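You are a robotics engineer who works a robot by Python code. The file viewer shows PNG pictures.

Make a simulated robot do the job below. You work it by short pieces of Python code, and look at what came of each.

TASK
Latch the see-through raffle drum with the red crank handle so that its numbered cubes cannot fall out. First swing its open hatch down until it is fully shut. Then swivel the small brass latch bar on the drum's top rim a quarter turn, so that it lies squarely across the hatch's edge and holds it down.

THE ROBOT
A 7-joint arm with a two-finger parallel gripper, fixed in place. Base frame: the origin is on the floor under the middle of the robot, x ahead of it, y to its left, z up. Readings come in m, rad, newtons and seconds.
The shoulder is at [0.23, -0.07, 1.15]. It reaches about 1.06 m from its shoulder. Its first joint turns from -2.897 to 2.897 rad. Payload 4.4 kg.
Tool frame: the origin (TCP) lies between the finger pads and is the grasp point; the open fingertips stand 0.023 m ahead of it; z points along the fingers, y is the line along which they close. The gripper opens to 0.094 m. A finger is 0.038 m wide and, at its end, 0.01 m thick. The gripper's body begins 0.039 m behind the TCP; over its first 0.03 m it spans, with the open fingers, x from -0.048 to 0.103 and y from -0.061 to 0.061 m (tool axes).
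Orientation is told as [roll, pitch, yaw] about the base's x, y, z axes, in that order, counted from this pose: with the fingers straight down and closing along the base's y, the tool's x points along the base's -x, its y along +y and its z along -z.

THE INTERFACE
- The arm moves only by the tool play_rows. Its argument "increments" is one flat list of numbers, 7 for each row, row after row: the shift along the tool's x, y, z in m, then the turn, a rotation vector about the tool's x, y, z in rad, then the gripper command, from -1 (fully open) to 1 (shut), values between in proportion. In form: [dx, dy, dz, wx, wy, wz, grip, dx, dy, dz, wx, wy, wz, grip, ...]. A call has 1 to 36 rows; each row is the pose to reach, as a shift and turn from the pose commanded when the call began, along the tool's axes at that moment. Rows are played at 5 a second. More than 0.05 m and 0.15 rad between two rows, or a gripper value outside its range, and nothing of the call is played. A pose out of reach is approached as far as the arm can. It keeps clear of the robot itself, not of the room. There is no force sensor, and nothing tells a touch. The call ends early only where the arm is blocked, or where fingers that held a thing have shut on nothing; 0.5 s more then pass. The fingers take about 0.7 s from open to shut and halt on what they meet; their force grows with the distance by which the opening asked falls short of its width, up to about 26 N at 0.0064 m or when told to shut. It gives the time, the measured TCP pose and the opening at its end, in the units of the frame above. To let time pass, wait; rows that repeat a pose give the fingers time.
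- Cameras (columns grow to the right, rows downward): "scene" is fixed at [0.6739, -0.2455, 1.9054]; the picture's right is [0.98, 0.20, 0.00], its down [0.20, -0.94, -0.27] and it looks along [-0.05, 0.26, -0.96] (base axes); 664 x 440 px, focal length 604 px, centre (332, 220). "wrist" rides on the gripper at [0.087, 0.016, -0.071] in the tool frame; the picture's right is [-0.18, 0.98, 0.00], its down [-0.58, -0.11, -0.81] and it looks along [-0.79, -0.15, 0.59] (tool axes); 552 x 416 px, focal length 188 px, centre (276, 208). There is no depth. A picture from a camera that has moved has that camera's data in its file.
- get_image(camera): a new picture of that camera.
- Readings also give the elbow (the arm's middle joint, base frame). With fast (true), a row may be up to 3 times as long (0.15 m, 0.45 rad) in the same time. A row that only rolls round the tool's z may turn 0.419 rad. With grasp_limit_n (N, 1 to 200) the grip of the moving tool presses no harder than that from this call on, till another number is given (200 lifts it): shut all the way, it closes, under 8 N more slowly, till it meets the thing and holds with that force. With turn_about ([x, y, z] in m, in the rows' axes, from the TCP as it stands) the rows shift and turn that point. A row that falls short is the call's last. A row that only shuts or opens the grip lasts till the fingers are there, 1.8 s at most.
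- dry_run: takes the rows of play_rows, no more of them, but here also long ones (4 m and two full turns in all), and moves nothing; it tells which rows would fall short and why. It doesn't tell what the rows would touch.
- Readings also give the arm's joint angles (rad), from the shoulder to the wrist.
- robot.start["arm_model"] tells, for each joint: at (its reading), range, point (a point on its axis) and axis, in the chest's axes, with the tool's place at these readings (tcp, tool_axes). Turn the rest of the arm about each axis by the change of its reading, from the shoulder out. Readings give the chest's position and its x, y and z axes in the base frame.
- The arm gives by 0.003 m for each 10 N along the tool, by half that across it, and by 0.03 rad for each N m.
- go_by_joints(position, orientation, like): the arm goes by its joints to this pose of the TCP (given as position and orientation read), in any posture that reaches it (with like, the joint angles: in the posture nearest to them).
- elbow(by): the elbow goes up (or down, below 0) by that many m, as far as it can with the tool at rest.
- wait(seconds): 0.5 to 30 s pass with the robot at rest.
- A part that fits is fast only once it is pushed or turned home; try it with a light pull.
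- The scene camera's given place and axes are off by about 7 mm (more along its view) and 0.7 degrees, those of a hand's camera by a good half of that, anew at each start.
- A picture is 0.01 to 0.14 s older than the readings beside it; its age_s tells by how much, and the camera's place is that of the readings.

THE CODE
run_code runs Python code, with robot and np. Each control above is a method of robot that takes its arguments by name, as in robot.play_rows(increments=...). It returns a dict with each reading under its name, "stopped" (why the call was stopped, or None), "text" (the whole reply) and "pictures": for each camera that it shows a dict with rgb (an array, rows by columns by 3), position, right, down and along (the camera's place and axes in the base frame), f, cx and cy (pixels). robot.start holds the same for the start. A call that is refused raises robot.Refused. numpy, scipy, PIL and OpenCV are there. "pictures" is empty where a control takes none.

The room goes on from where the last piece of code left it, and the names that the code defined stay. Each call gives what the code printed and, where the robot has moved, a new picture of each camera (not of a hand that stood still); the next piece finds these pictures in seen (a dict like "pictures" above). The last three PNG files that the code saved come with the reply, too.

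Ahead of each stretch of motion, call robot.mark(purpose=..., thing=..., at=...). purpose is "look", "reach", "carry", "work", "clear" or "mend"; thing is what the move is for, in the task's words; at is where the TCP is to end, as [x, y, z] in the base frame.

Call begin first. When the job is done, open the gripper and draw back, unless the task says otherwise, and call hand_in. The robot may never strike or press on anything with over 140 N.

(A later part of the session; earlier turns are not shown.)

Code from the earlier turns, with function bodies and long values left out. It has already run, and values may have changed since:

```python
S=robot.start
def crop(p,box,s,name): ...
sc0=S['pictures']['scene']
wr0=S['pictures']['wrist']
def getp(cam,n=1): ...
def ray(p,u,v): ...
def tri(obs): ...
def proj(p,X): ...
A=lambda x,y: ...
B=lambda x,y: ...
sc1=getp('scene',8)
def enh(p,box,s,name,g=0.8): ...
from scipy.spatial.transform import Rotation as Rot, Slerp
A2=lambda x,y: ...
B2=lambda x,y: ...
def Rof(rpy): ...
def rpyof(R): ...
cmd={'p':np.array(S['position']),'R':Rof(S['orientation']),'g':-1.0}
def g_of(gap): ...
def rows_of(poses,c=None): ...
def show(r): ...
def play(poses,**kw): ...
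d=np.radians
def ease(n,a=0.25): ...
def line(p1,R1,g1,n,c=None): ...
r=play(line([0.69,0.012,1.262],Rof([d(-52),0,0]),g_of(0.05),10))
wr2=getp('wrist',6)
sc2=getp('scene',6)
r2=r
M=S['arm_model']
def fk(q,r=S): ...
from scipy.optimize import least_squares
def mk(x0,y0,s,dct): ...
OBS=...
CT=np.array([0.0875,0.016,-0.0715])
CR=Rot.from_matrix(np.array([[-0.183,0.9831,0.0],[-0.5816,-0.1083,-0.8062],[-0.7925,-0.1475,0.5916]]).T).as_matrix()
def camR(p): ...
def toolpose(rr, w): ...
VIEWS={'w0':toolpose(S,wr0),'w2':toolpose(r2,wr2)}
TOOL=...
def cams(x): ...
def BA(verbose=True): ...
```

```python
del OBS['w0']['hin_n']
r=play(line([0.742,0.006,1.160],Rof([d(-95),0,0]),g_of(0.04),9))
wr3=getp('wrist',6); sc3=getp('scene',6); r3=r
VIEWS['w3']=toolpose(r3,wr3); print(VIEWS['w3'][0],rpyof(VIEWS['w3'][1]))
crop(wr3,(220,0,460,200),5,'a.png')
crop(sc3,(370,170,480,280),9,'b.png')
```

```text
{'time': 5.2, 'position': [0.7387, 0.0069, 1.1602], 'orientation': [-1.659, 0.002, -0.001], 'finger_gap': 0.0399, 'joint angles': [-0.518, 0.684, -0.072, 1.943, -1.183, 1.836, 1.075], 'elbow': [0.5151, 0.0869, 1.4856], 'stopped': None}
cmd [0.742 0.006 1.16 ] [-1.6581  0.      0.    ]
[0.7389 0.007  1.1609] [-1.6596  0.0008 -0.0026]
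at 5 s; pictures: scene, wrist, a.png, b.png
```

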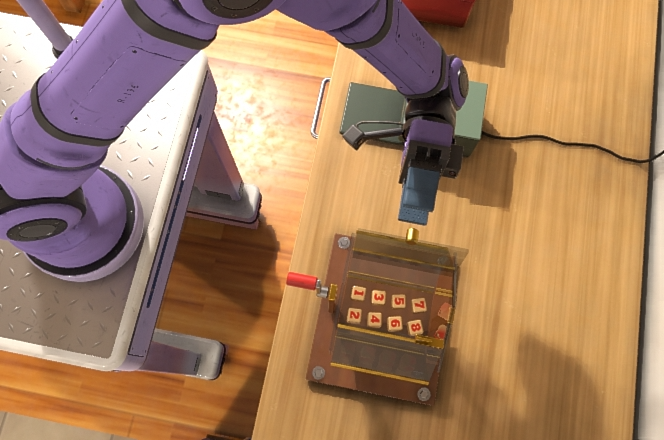

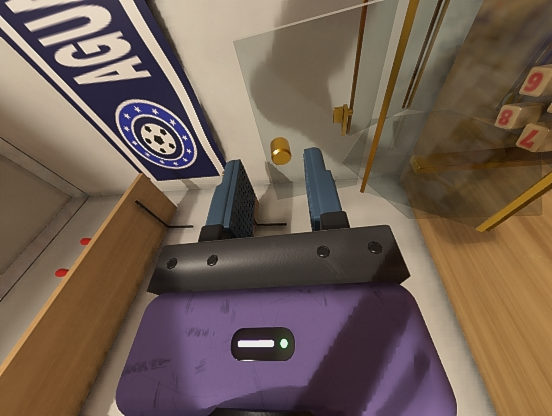

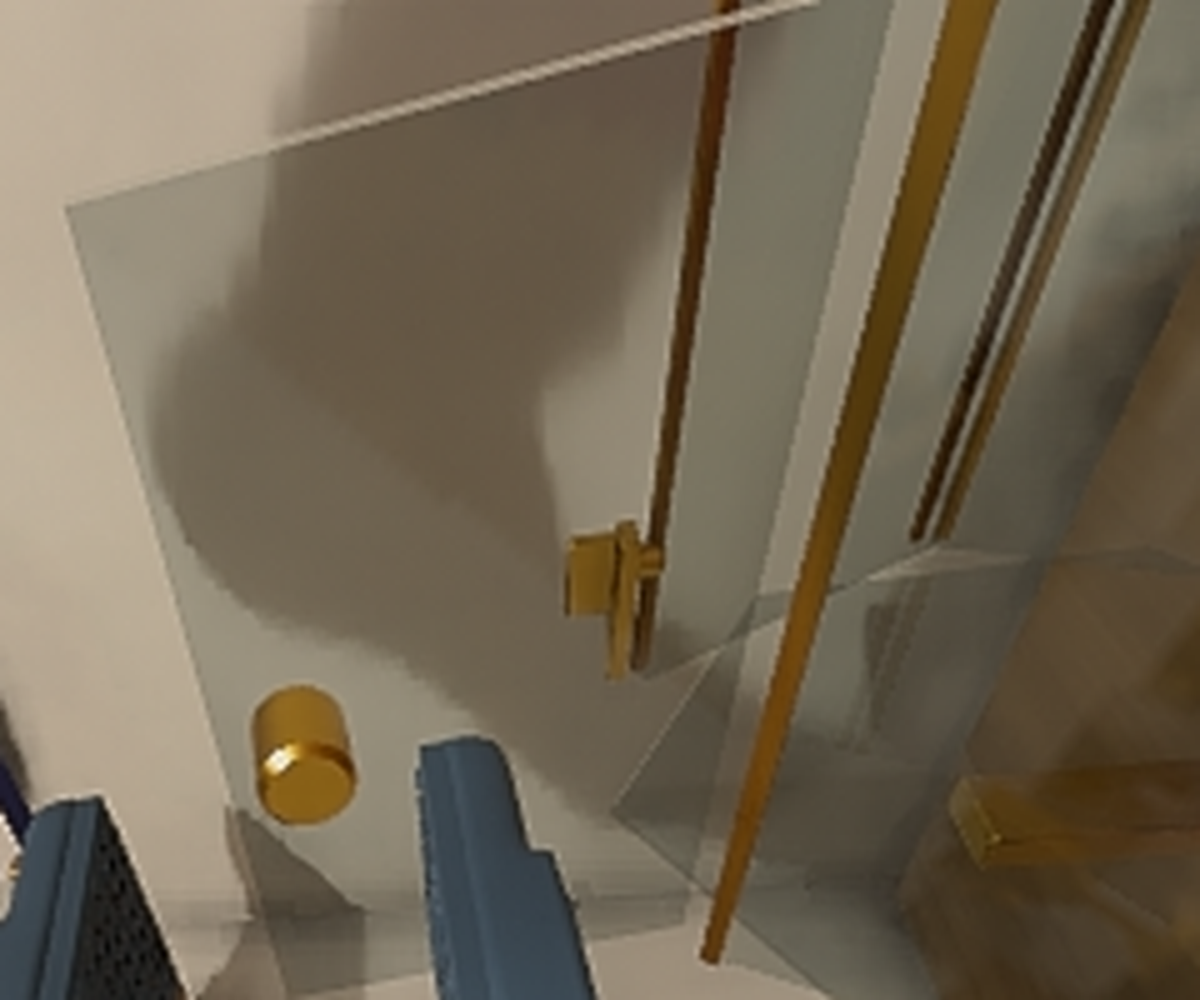

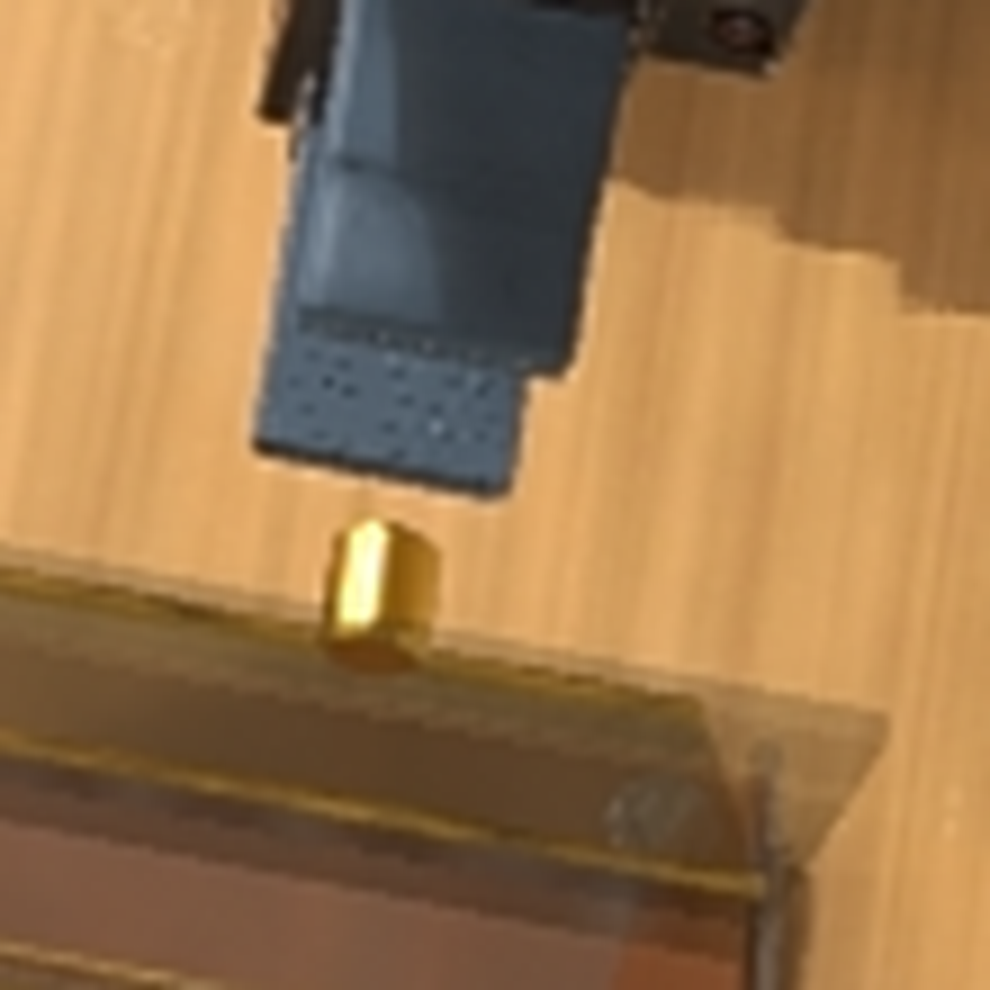

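```python
OBS['w3']=mk(220,0,5,{'knob':(303,754),'hin_f':(709,963),'rim_f':(639,668),'h_near':(66,208),'knob_top':(306,783),'h_farb':(685,920)})
OBS['w3'].update({'s+f':(479,229),'c8':(506.5,117.5),'c7':(526.5,137.5),'c6':(533,80)})
OBS['w2'].update(mk(280,0,5,{'h_near':(120,468)}))
TOOL+= [('sc','w3',[0.0185,0.0399/2+0.004,0.023],(370+252/9,170+450/9),1.0),('sc','w3',[-0.0185,0.0399/2+0.004,0.023],(370+507/9,170+500/9),1.0),('sc','w3',[-0.0185,-0.0399/2-0.003,0.023],(370+568/9,170+380/9),1.0),
('w3','w3',[0.018,-0.02,0.0225],(220+102/5,797/5),1.5),('w3','w3',[0.018,0.02,0.0225],(220+420/5,746/5),1.5)]
C,TP,P,xs=BA()
enh(wr3,(260,130,400,220),8,'a.png',1.0)
crop(wr3,(325,95,365,145),20,'b.png')
crop(wr3,(452,50,552,250),5,'c.png')
```

```text
32.75835879609664
[[-0.0005  0.0016 -0.0014  0.0002  0.0057  0.0115]
 [ 0.0033  0.0003 -0.0037  0.0056  0.0013 -0.0005]
 [ 0.      0.0004 -0.0004 -0.0002  0.     -0.0004]
 [ 0.0004 -0.0002  0.0005  0.0001  0.0004 -0.0002]
 [-0.0004 -0.0002 -0.0001  0.0001 -0.0001  0.0004]]
b_f+ [0.8251 0.0037 0.8644] {'sc': [0.3, 0.5], 'w0': [0.0, 0.1], 'w2': [0.4, -0.2]}
b_f- [ 0.8266 -0.2242  0.8642] {'sc': [-0.3, -0.0], 'w0': [-0.1, -0.1], 'w2': [-0.1, 0.5]}
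b_n+ [0.6484 0.003  0.8642] {'sc': [-0.4, -0.1], 'w0': [0.0, 0.4]}
b_n- [ 0.649  -0.2246  0.8642] {'sc': [-0.2, -0.1], 'w0': [-0.0, 0.4]}
c1 [ 0.6895 -0.0924  0.9426] {'sc': [-0.1, 0.2], 'w0': [0.4, 0.0], 'w2': [-0.0, -0.0]}
c2 [ 0.6895 -0.1283  0.9426] {'sc': [0.2, 0.0], 'w0': [-0.0, -0.1], 'w2': [-0.0, -0.1]}
c3 [ 0.7221 -0.0925  0.9426] {'sc': [-0.0, 0.0], 'w0': [0.0, -0.0], 'w2': [0.0, 0.0]}
c4 [ 0.7222 -0.1282  0.9425] {'sc': [0.4, -0.2], 'w0': [0.0, -0.2], 'w2': [-0.4, -0.2]}
c5 [ 0.7548 -0.0926  0.9426] {'sc': [0.2, 0.0], 'w0': [0.1, -0.2], 'w2': [-0.1, -0.1]}
c6 [ 0.7544 -0.1286  0.9427] {'sc': [-0.2, 0.2], 'w0': [-0.2, -0.3], 'w2': [0.0, -0.5], 'w3': [0.0, 0.4]}
c7 [ 0.7882 -0.093   0.9431] {'sc': [0.2, 0.3], 'w0': [-0.1, -0.2], 'w2': [-0.6, 0.4], 'w3': [0.5, 0.1]}
c8 [ 0.7877 -0.1276  0.9419] {'sc': [-0.0, -0.5], 'w0': [0.1, -0.5], 'w2': [0.6, 0.0], 'w3': [-1.0, -0.3]}
g1 [0.8482 0.2146 0.9306] {'sc': [0.0, -0.3], 'w0': [-0.5, -0.0]}
g2 [0.8476 0.3214 0.9307] {'sc': [0.1, 0.1], 'w0': [0.1, -0.2]}
h_far [ 0.8076 -0.051   1.1783] {'sc': [-0.2, 0.3], 'w0': [0.5, -0.1], 'w2': [-0.1, 0.2]}
h_near [ 0.6711 -0.051   1.1778] {'w2': [0.0, 0.5], 'w3': [0.0, -0.3]}
hin_f [ 0.8104 -0.0563  1.0878] {'sc': [0.5, -0.3], 'w0': [0.4, -0.3], 'w2': [-0.2, 0.2], 'w3': [0.0, -0.6]}
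hin_n [ 0.6691 -0.0574  1.088 ] {'sc': [-0.1, 0.2], 'w2': [0.1, 0.1]}
knob [ 0.7393 -0.0428  1.1622] {'sc': [-0.2, 0.4], 'w0': [0.1, -0.5], 'w3': [-0.2, 0.3]}
led [0.7292 0.2967 0.9262] {'sc': [0.0, -0.1], 'w0': [-0.1, -0.0]}
led2 [0.7289 0.3081 0.9283] {'sc': [-0.0, 0.2], 'w0': [0.2, 0.1]}
post [ 0.651  -0.1097  1.0179] {'sc': [0.2, -0.2], 'w0': [-0.8, 0.8], 'w2': [0.2, -0.2]}
red_end [ 0.586  -0.11    1.0648] {'sc': [0.2, -0.1], 'w0': [-0.2, -0.1]}
rim_n [ 0.668  -0.1634  1.0885] {'sc': [0.2, -0.0], 'w2': [-0.1, -0.1]}
s+f [ 0.8086 -0.0091  1.0068] {'sc': [-0.1, 0.2], 'w0': [0.4, -0.1], 'w2': [-0.5, -0.1], 'w3': [0.1, 0.2]}
s+n [ 0.6678 -0.009   1.0066] {'sc': [-0.5, -0.1], 'w0': [0.1, 0.7], 'w2': [-0.0, -0.0]}
[[0.2, -0.9], [-1.0, -1.2], [-0.3, -1.0], [-0.4, 0.4], [-0.6, 0.3], [0.0, 2.2], [1.2, -0.9], [0.9, -1.4], [-1.1, 0.4], [0.6, 2.3], [0.5, -0.3], [-0.0, -0.5], [-0.5, -0.1], [0.7, -0.9], [-0.5, -0.3]]
at 5 s; pictures: a.png, b.png, c.png
```

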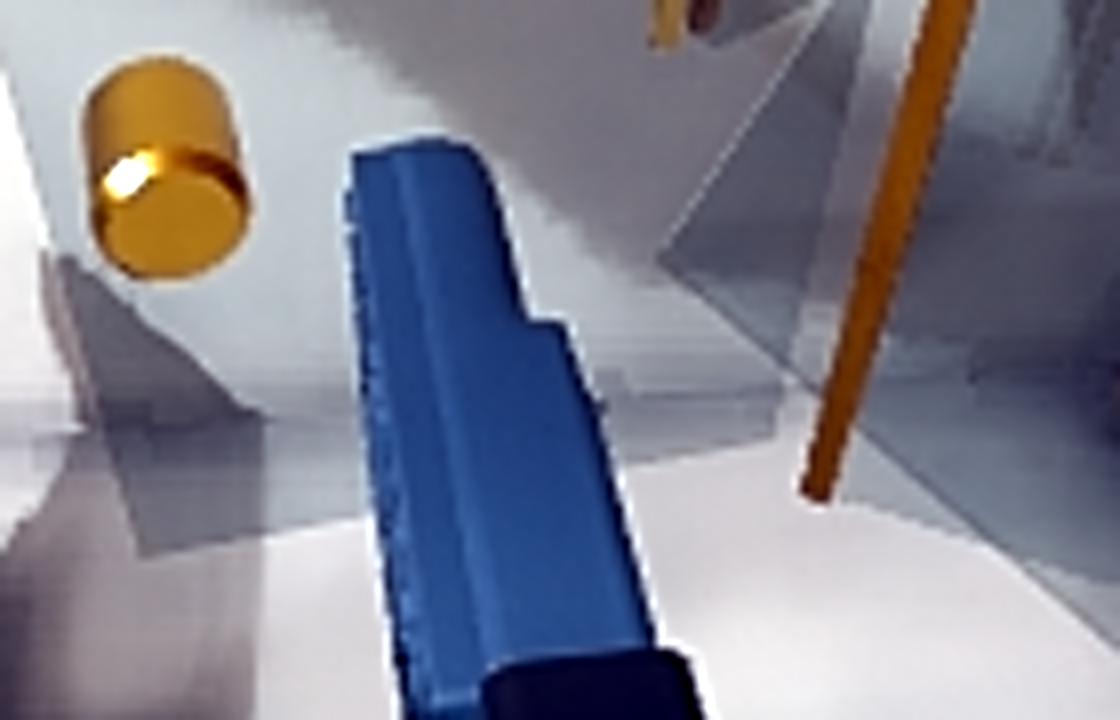

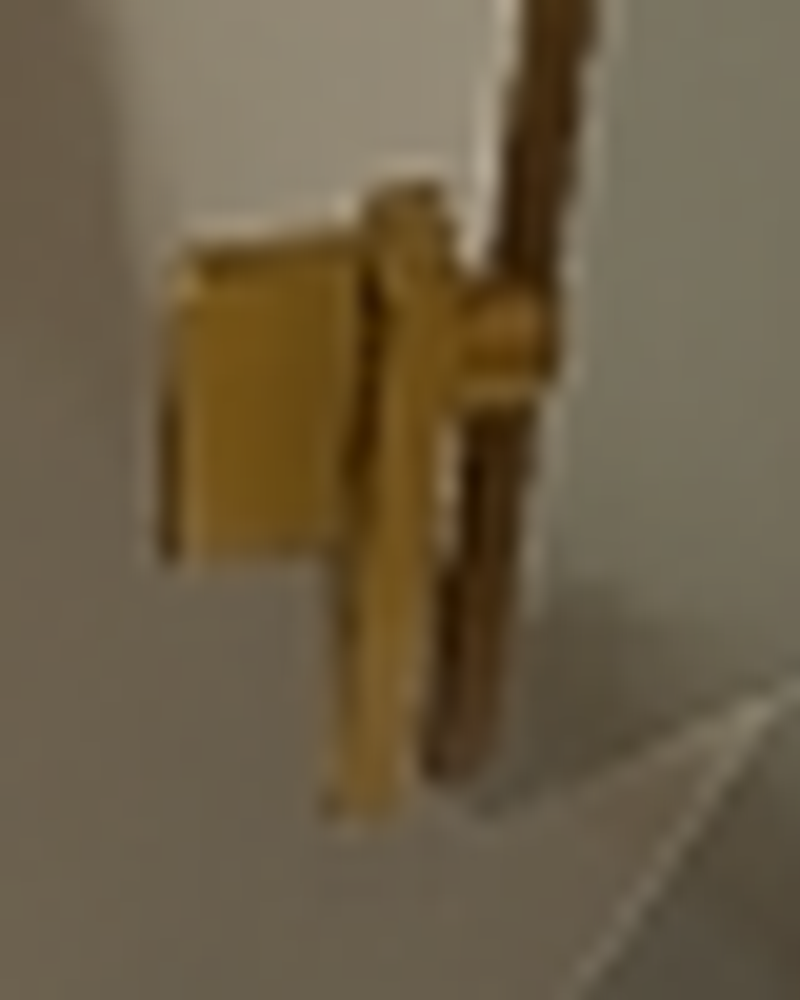

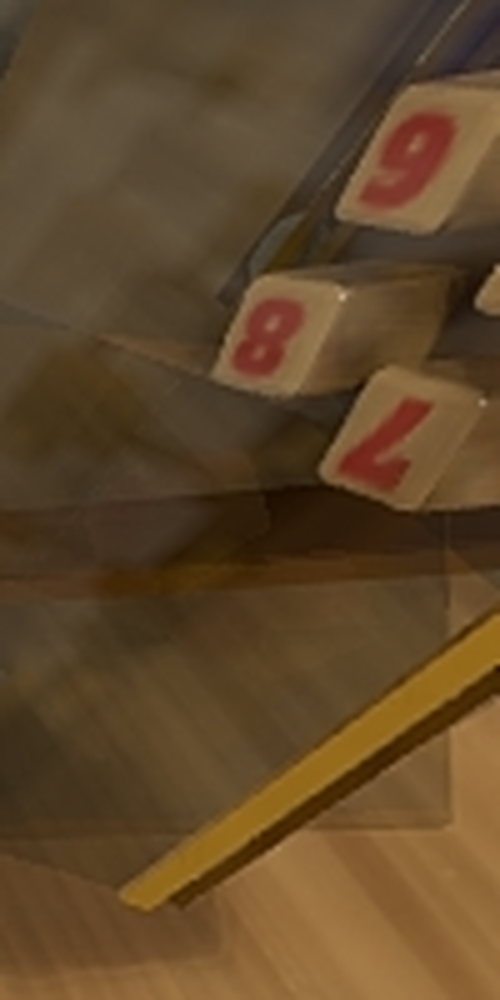

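```python
def onpl(c,u,v,ax,val):
    o,dd=ray(c,u,v); return o+dd*(val-o[ax])/dd[ax]
for nm,v,uv,x in [('farb','w3',(260+775/8,130+436/8),0.8076),('fartop','w3',(260+140/8,130+556/8),0.8076),('neartop','w3',(220+66/5,208/5),0.671),('nearedge_out','w3',(220+820/5,6/5),0.671),('nearedge_in','w3',(220+780/5,0/5),0.671),('nearedge_out2','w3',(220+400/5,119/5),0.671),('nearedge_in2','w3',(220+400/5,105/5),0.671),
 ('nearb','w2',(280+365/5,275/5),0.671),('neartop','w2',(280+120/5,468/5),0.671),('nearmid','w2',(280+318/5,314/5),0.671),('knobtop','w3',(260+172/8,130+218/8),0.7393)]:
    print(nm,onpl(C[v],*uv,0,x))
print('bottom edge', onpl(C['w3'],220+893/5,0,1,-0.063),onpl(C['w3'],260+775/8,130+436/8,1,-0.063))
enh(wr2,(295,35,380,110),12,'a.png',1.0)
enh(sc1,(340,222,400,282),15,'b.png',1.0)
enh(sc1,(420,232,480,292),15,'c.png',1.0)
```

```text
farb [ 0.8076 -0.0647  1.0919]
fartop [ 0.8076 -0.0491  1.1773]
neartop [ 0.671  -0.0497  1.1775]
nearedge_out [ 0.671  -0.0626  1.0998]
nearedge_in [ 0.671  -0.0698  1.102 ]
nearedge_out2 [ 0.671  -0.0554  1.1415]
nearedge_in2 [ 0.671  -0.0619  1.1416]
nearb [ 0.671  -0.0687  1.0917]
neartop [ 0.671  -0.0515  1.1774]
nearmid [ 0.671  -0.0642  1.1114]
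knobtop [ 0.7393 -0.0351  1.1608]
bottom edge [ 0.6719 -0.063   1.0928] [ 0.8057 -0.063   1.0924]
at 5 s; pictures: a.png, b.png, c.png
```

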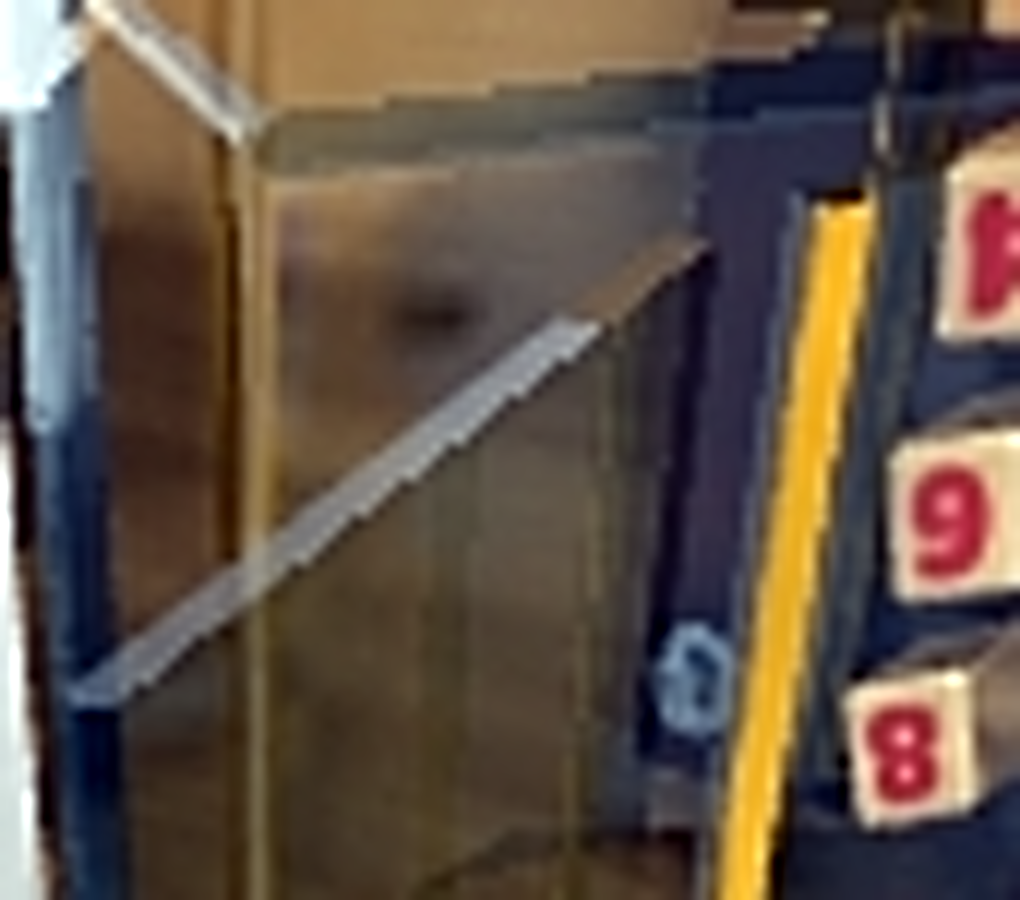

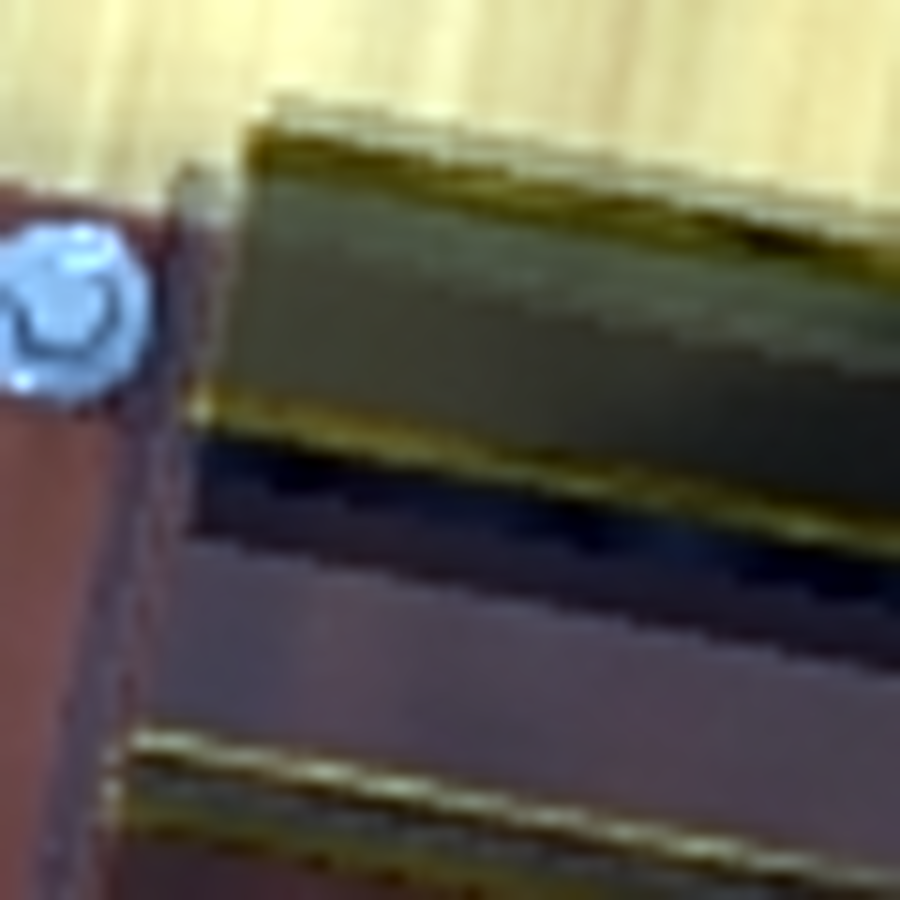

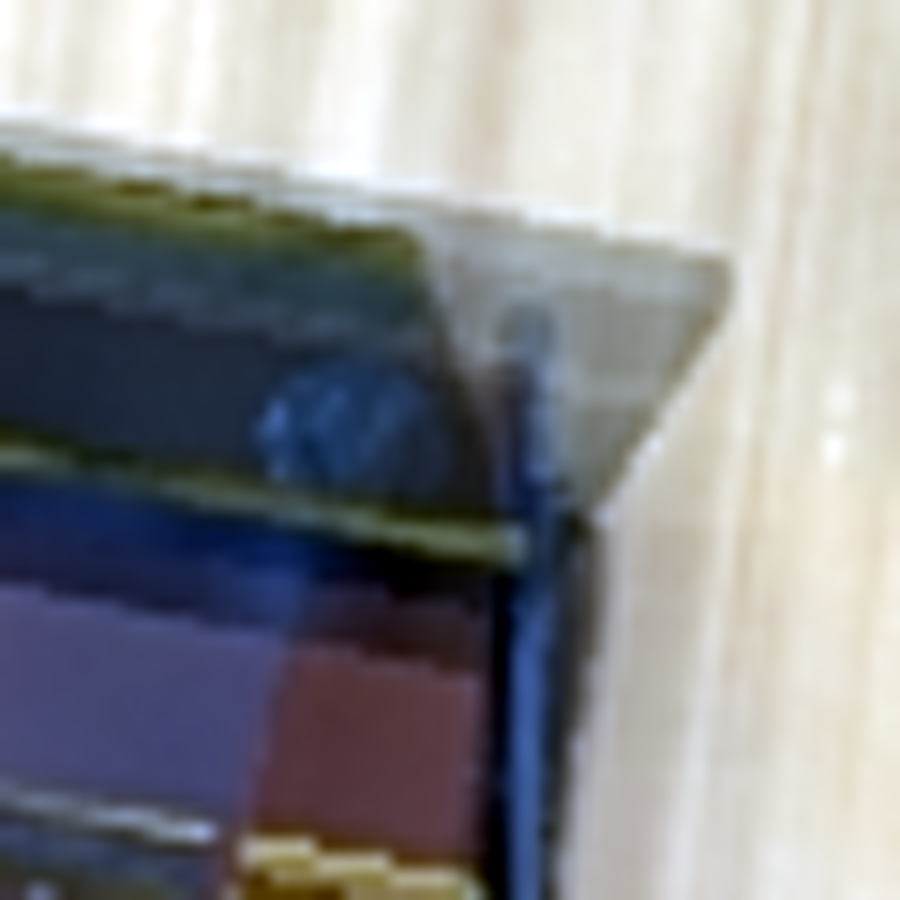

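```python
bias=cmd['p']-TP['w3'][0]; print(bias)
H=np.array([0.7393,-0.065,1.0895])
def hpose(a,rad=0.0754,nor=0.0275):
    a=d(a); er=np.array([0,-np.cos(a),np.sin(a)]); en=np.array([0,np.sin(a),np.cos(a)])
    return H+rad*er+nor*en, Rof([-a,0,0])
p,R=hpose(100); print(p)
robot.mark(purpose='reach',thing="the hatch's knob",at=[float(x) for x in p])
ps=line(p+bias,R,g_of(0.03),4)+[(p+bias,R,1.0)]
r=play(ps,grasp_limit_n=8)
wr4=getp('wrist',6); sc4=getp('scene',6); r4=r
print(toolpose(r4,wr4)[0])
crop(wr4,(220,0,460,240),4,'a.png')
crop(sc4,(340,180,480,300),7,'b.png')
```

```text
[ 0.0034 -0.0009 -0.0008]
[ 0.7393 -0.0248  1.159 ]
{'time': 7.7, 'position': [0.7406, -0.026, 1.1593], 'orientation': [-1.744, 0.003, -0.001], 'finger_gap': 0.0158, 'joint angles': [-0.578, 0.709, -0.218, 1.979, -1.222, 1.789, 1.077], 'elbow': [0.5161, 0.1056, 1.4767], 'stopped': None}
cmd [ 0.7427 -0.0257  1.1582] [-1.7453  0.      0.    ]
[ 0.7407 -0.0248  1.1595]
at 8 s; pictures: scene, wrist, a.png, b.png
```

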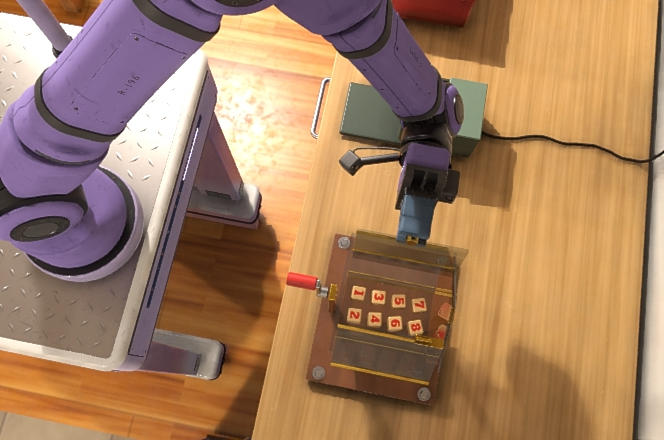

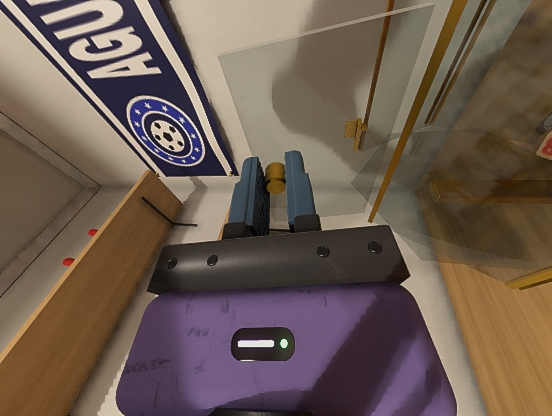

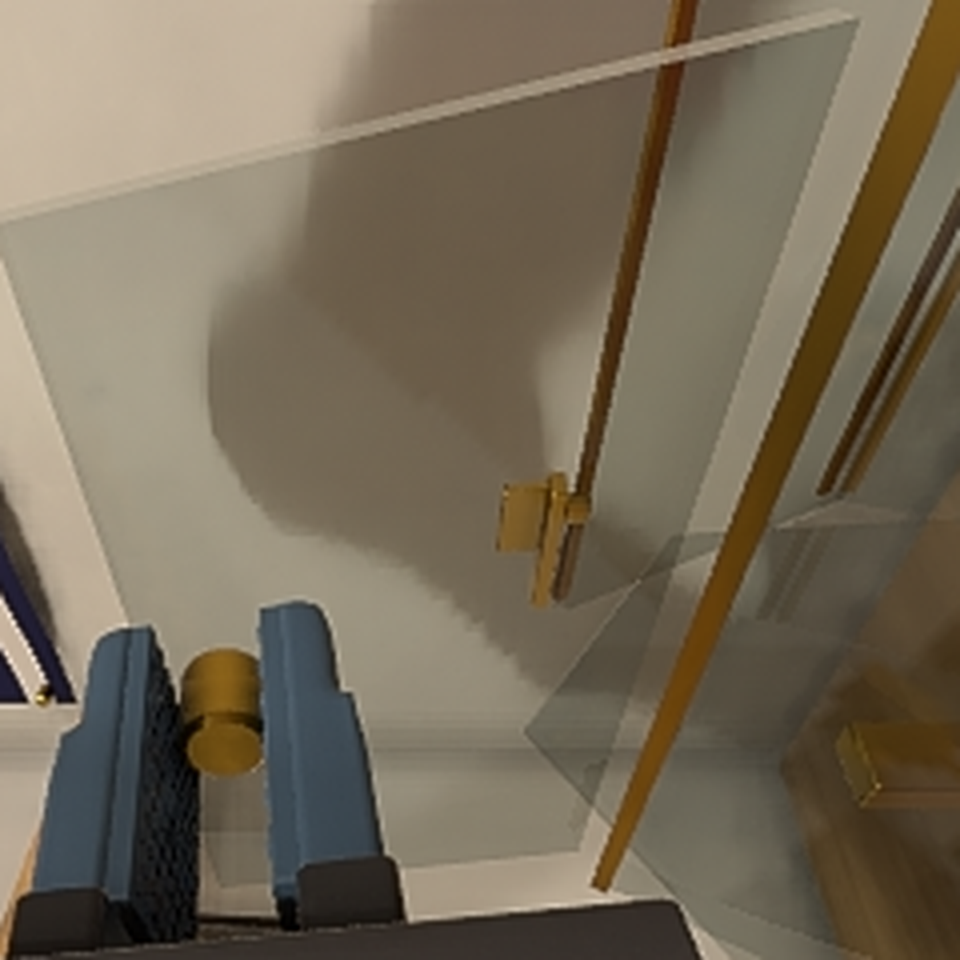

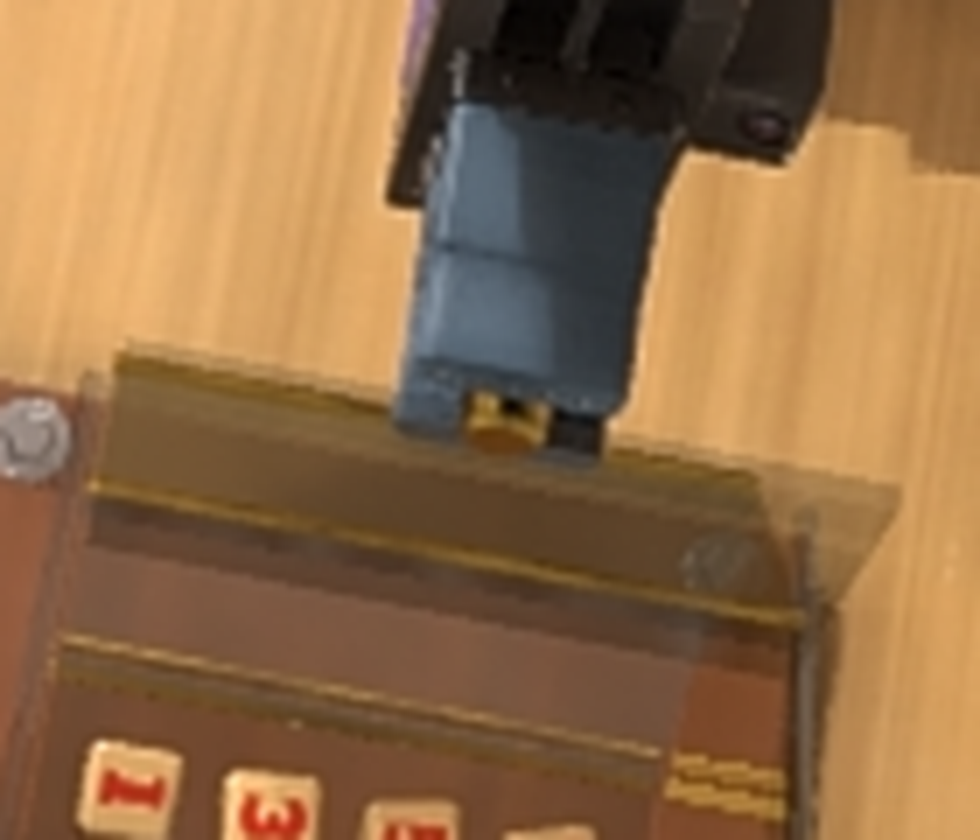

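```python
robot.mark(purpose='work',thing="the hatch",at=[float(x) for x in hpose(0)[0]])
ps=[]
for s in ease(18,0.2):
    p,R=hpose(100-94*s); ps.append((p+bias,R,1.0))
r=play(ps)
wr5=getp('wrist',6); sc5=getp('scene',6); r5=r
print(toolpose(r5,wr5)[0])
crop(wr5,(160,0,500,260),4,'a.png')
crop(sc5,(280,215,480,415),5,'b.png')
```

```text
{'time': 11.5, 'position': [0.7412, -0.1377, 1.1245], 'orientation': [-0.102, -0.002, 0.002], 'finger_gap': 0.0159, 'joint angles': [0.18, 0.346, 0.101, 2.042, -0.201, 0.756, 0.059], 'elbow': [0.427, -0.1007, 1.5762], 'stopped': None}
cmd [ 0.7427 -0.138   1.124 ] [-0.1047  0.      0.    ]
[ 0.7404 -0.1368  1.1252]
at 12 s; pictures: scene, wrist, a.png, b.png
```

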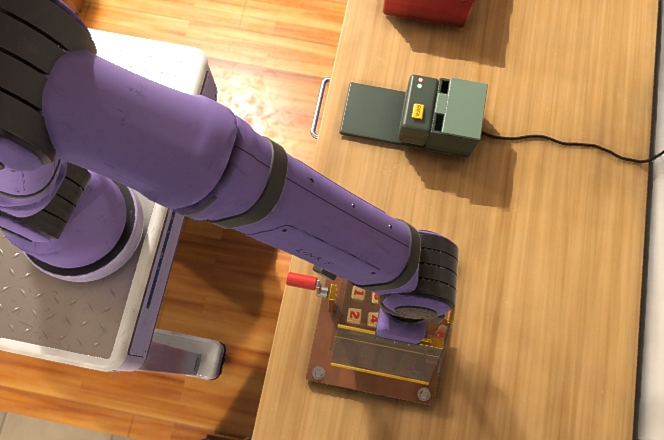

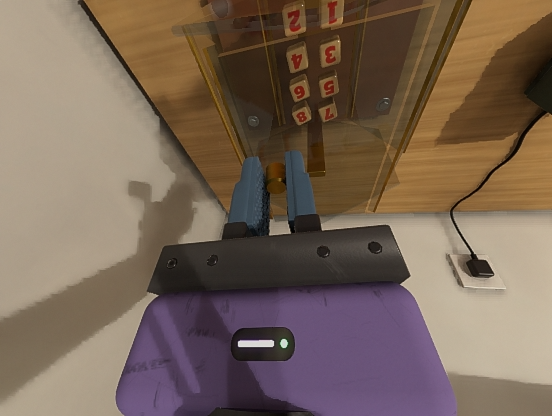

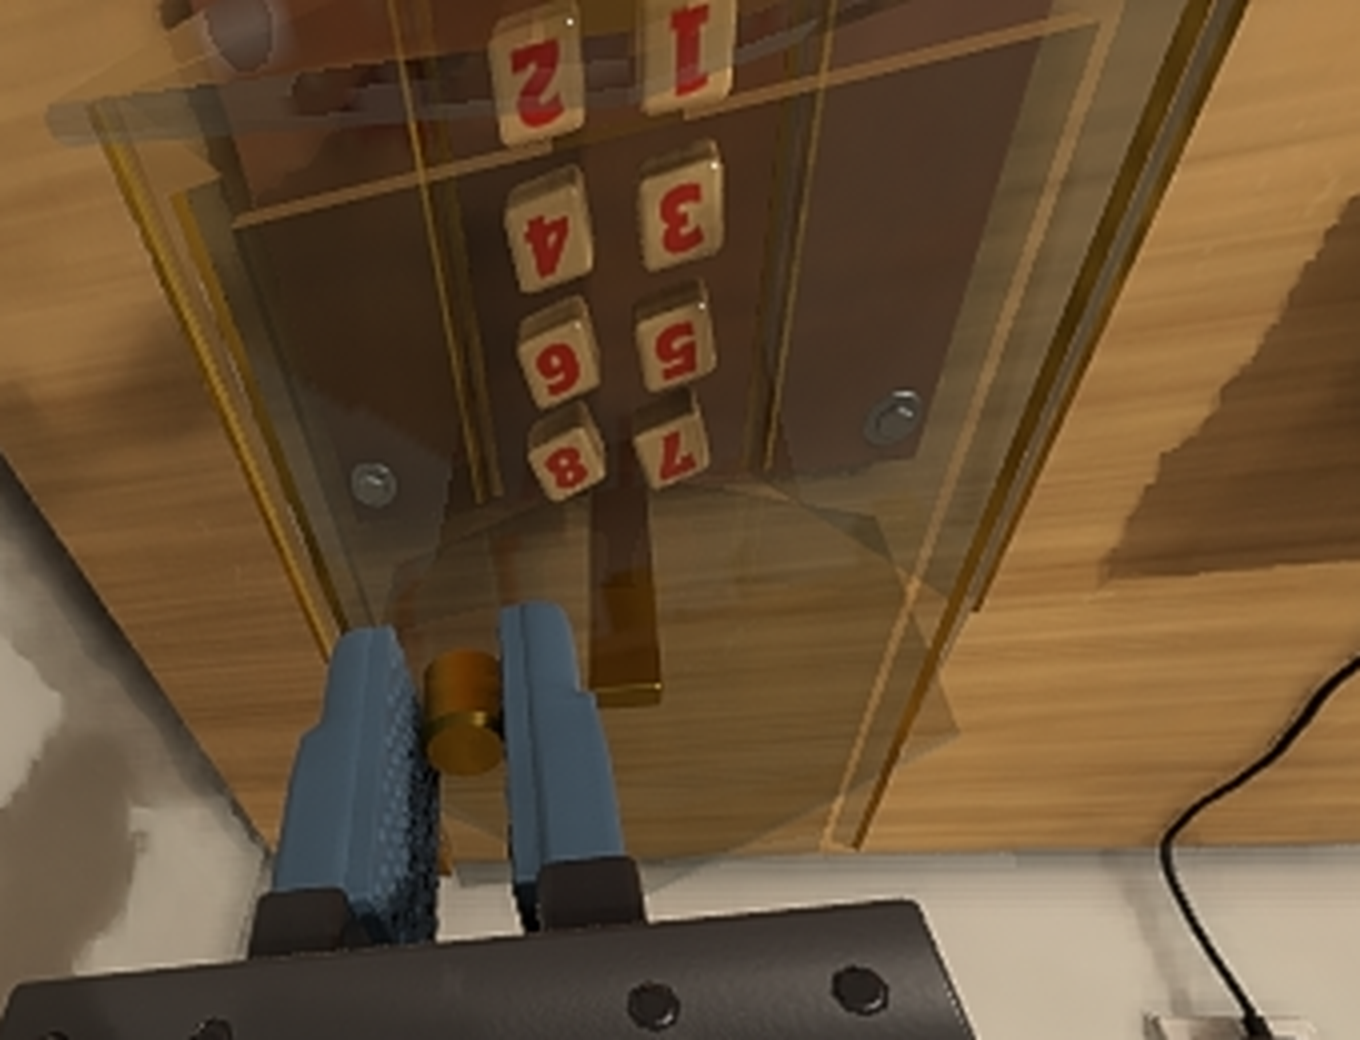

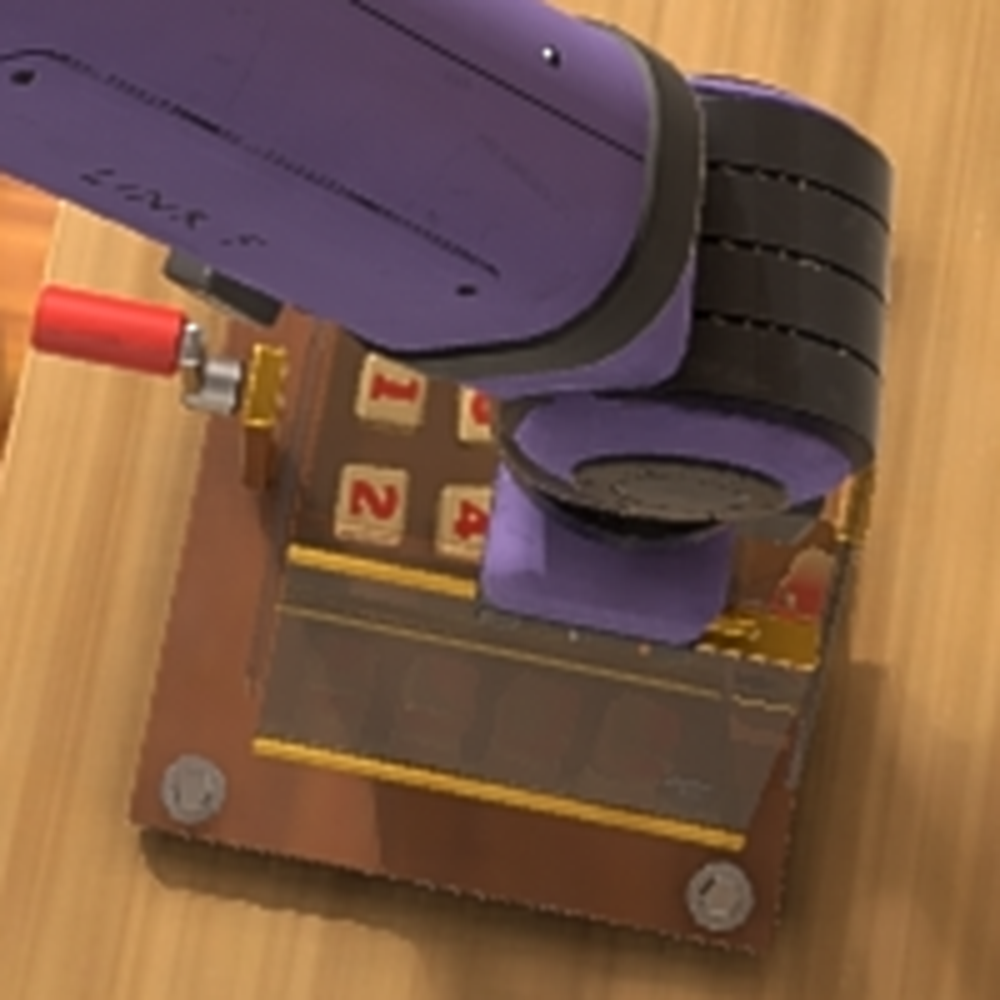

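```python
ps=[]
for a,dz in ((3,0),(0.5,0),(0,-0.002)):
    p,R=hpose(a); ps.append((p+bias+[0,0,dz],R,1.0))
r=play(ps)
wr6=getp('wrist',6); sc6=getp('scene',6); r6=r
print(toolpose(r6,wr6)[0])
crop(wr6,(160,0,500,260),4,'a.png')
crop(wr4,(335,110,380,160),20,'b.png')
enh(sc1,(408,327,452,355),24,'c.png',1.0)
```

```text
{'time': 12.6, 'position': [0.7404, -0.1411, 1.1175], 'orientation': [0.004, 0.002, 0.004], 'finger_gap': 0.0158, 'joint angles': [0.267, 0.363, 0.154, 2.039, -0.073, 0.747, -0.073], 'elbow': [0.4314, -0.1188, 1.5692], 'stopped': None}
cmd [ 0.7427 -0.1413  1.1142] [0. 0. 0.]
[ 0.7396 -0.1405  1.1171]
at 13 s; pictures: scene, wrist, a.png, b.png, c.png
```

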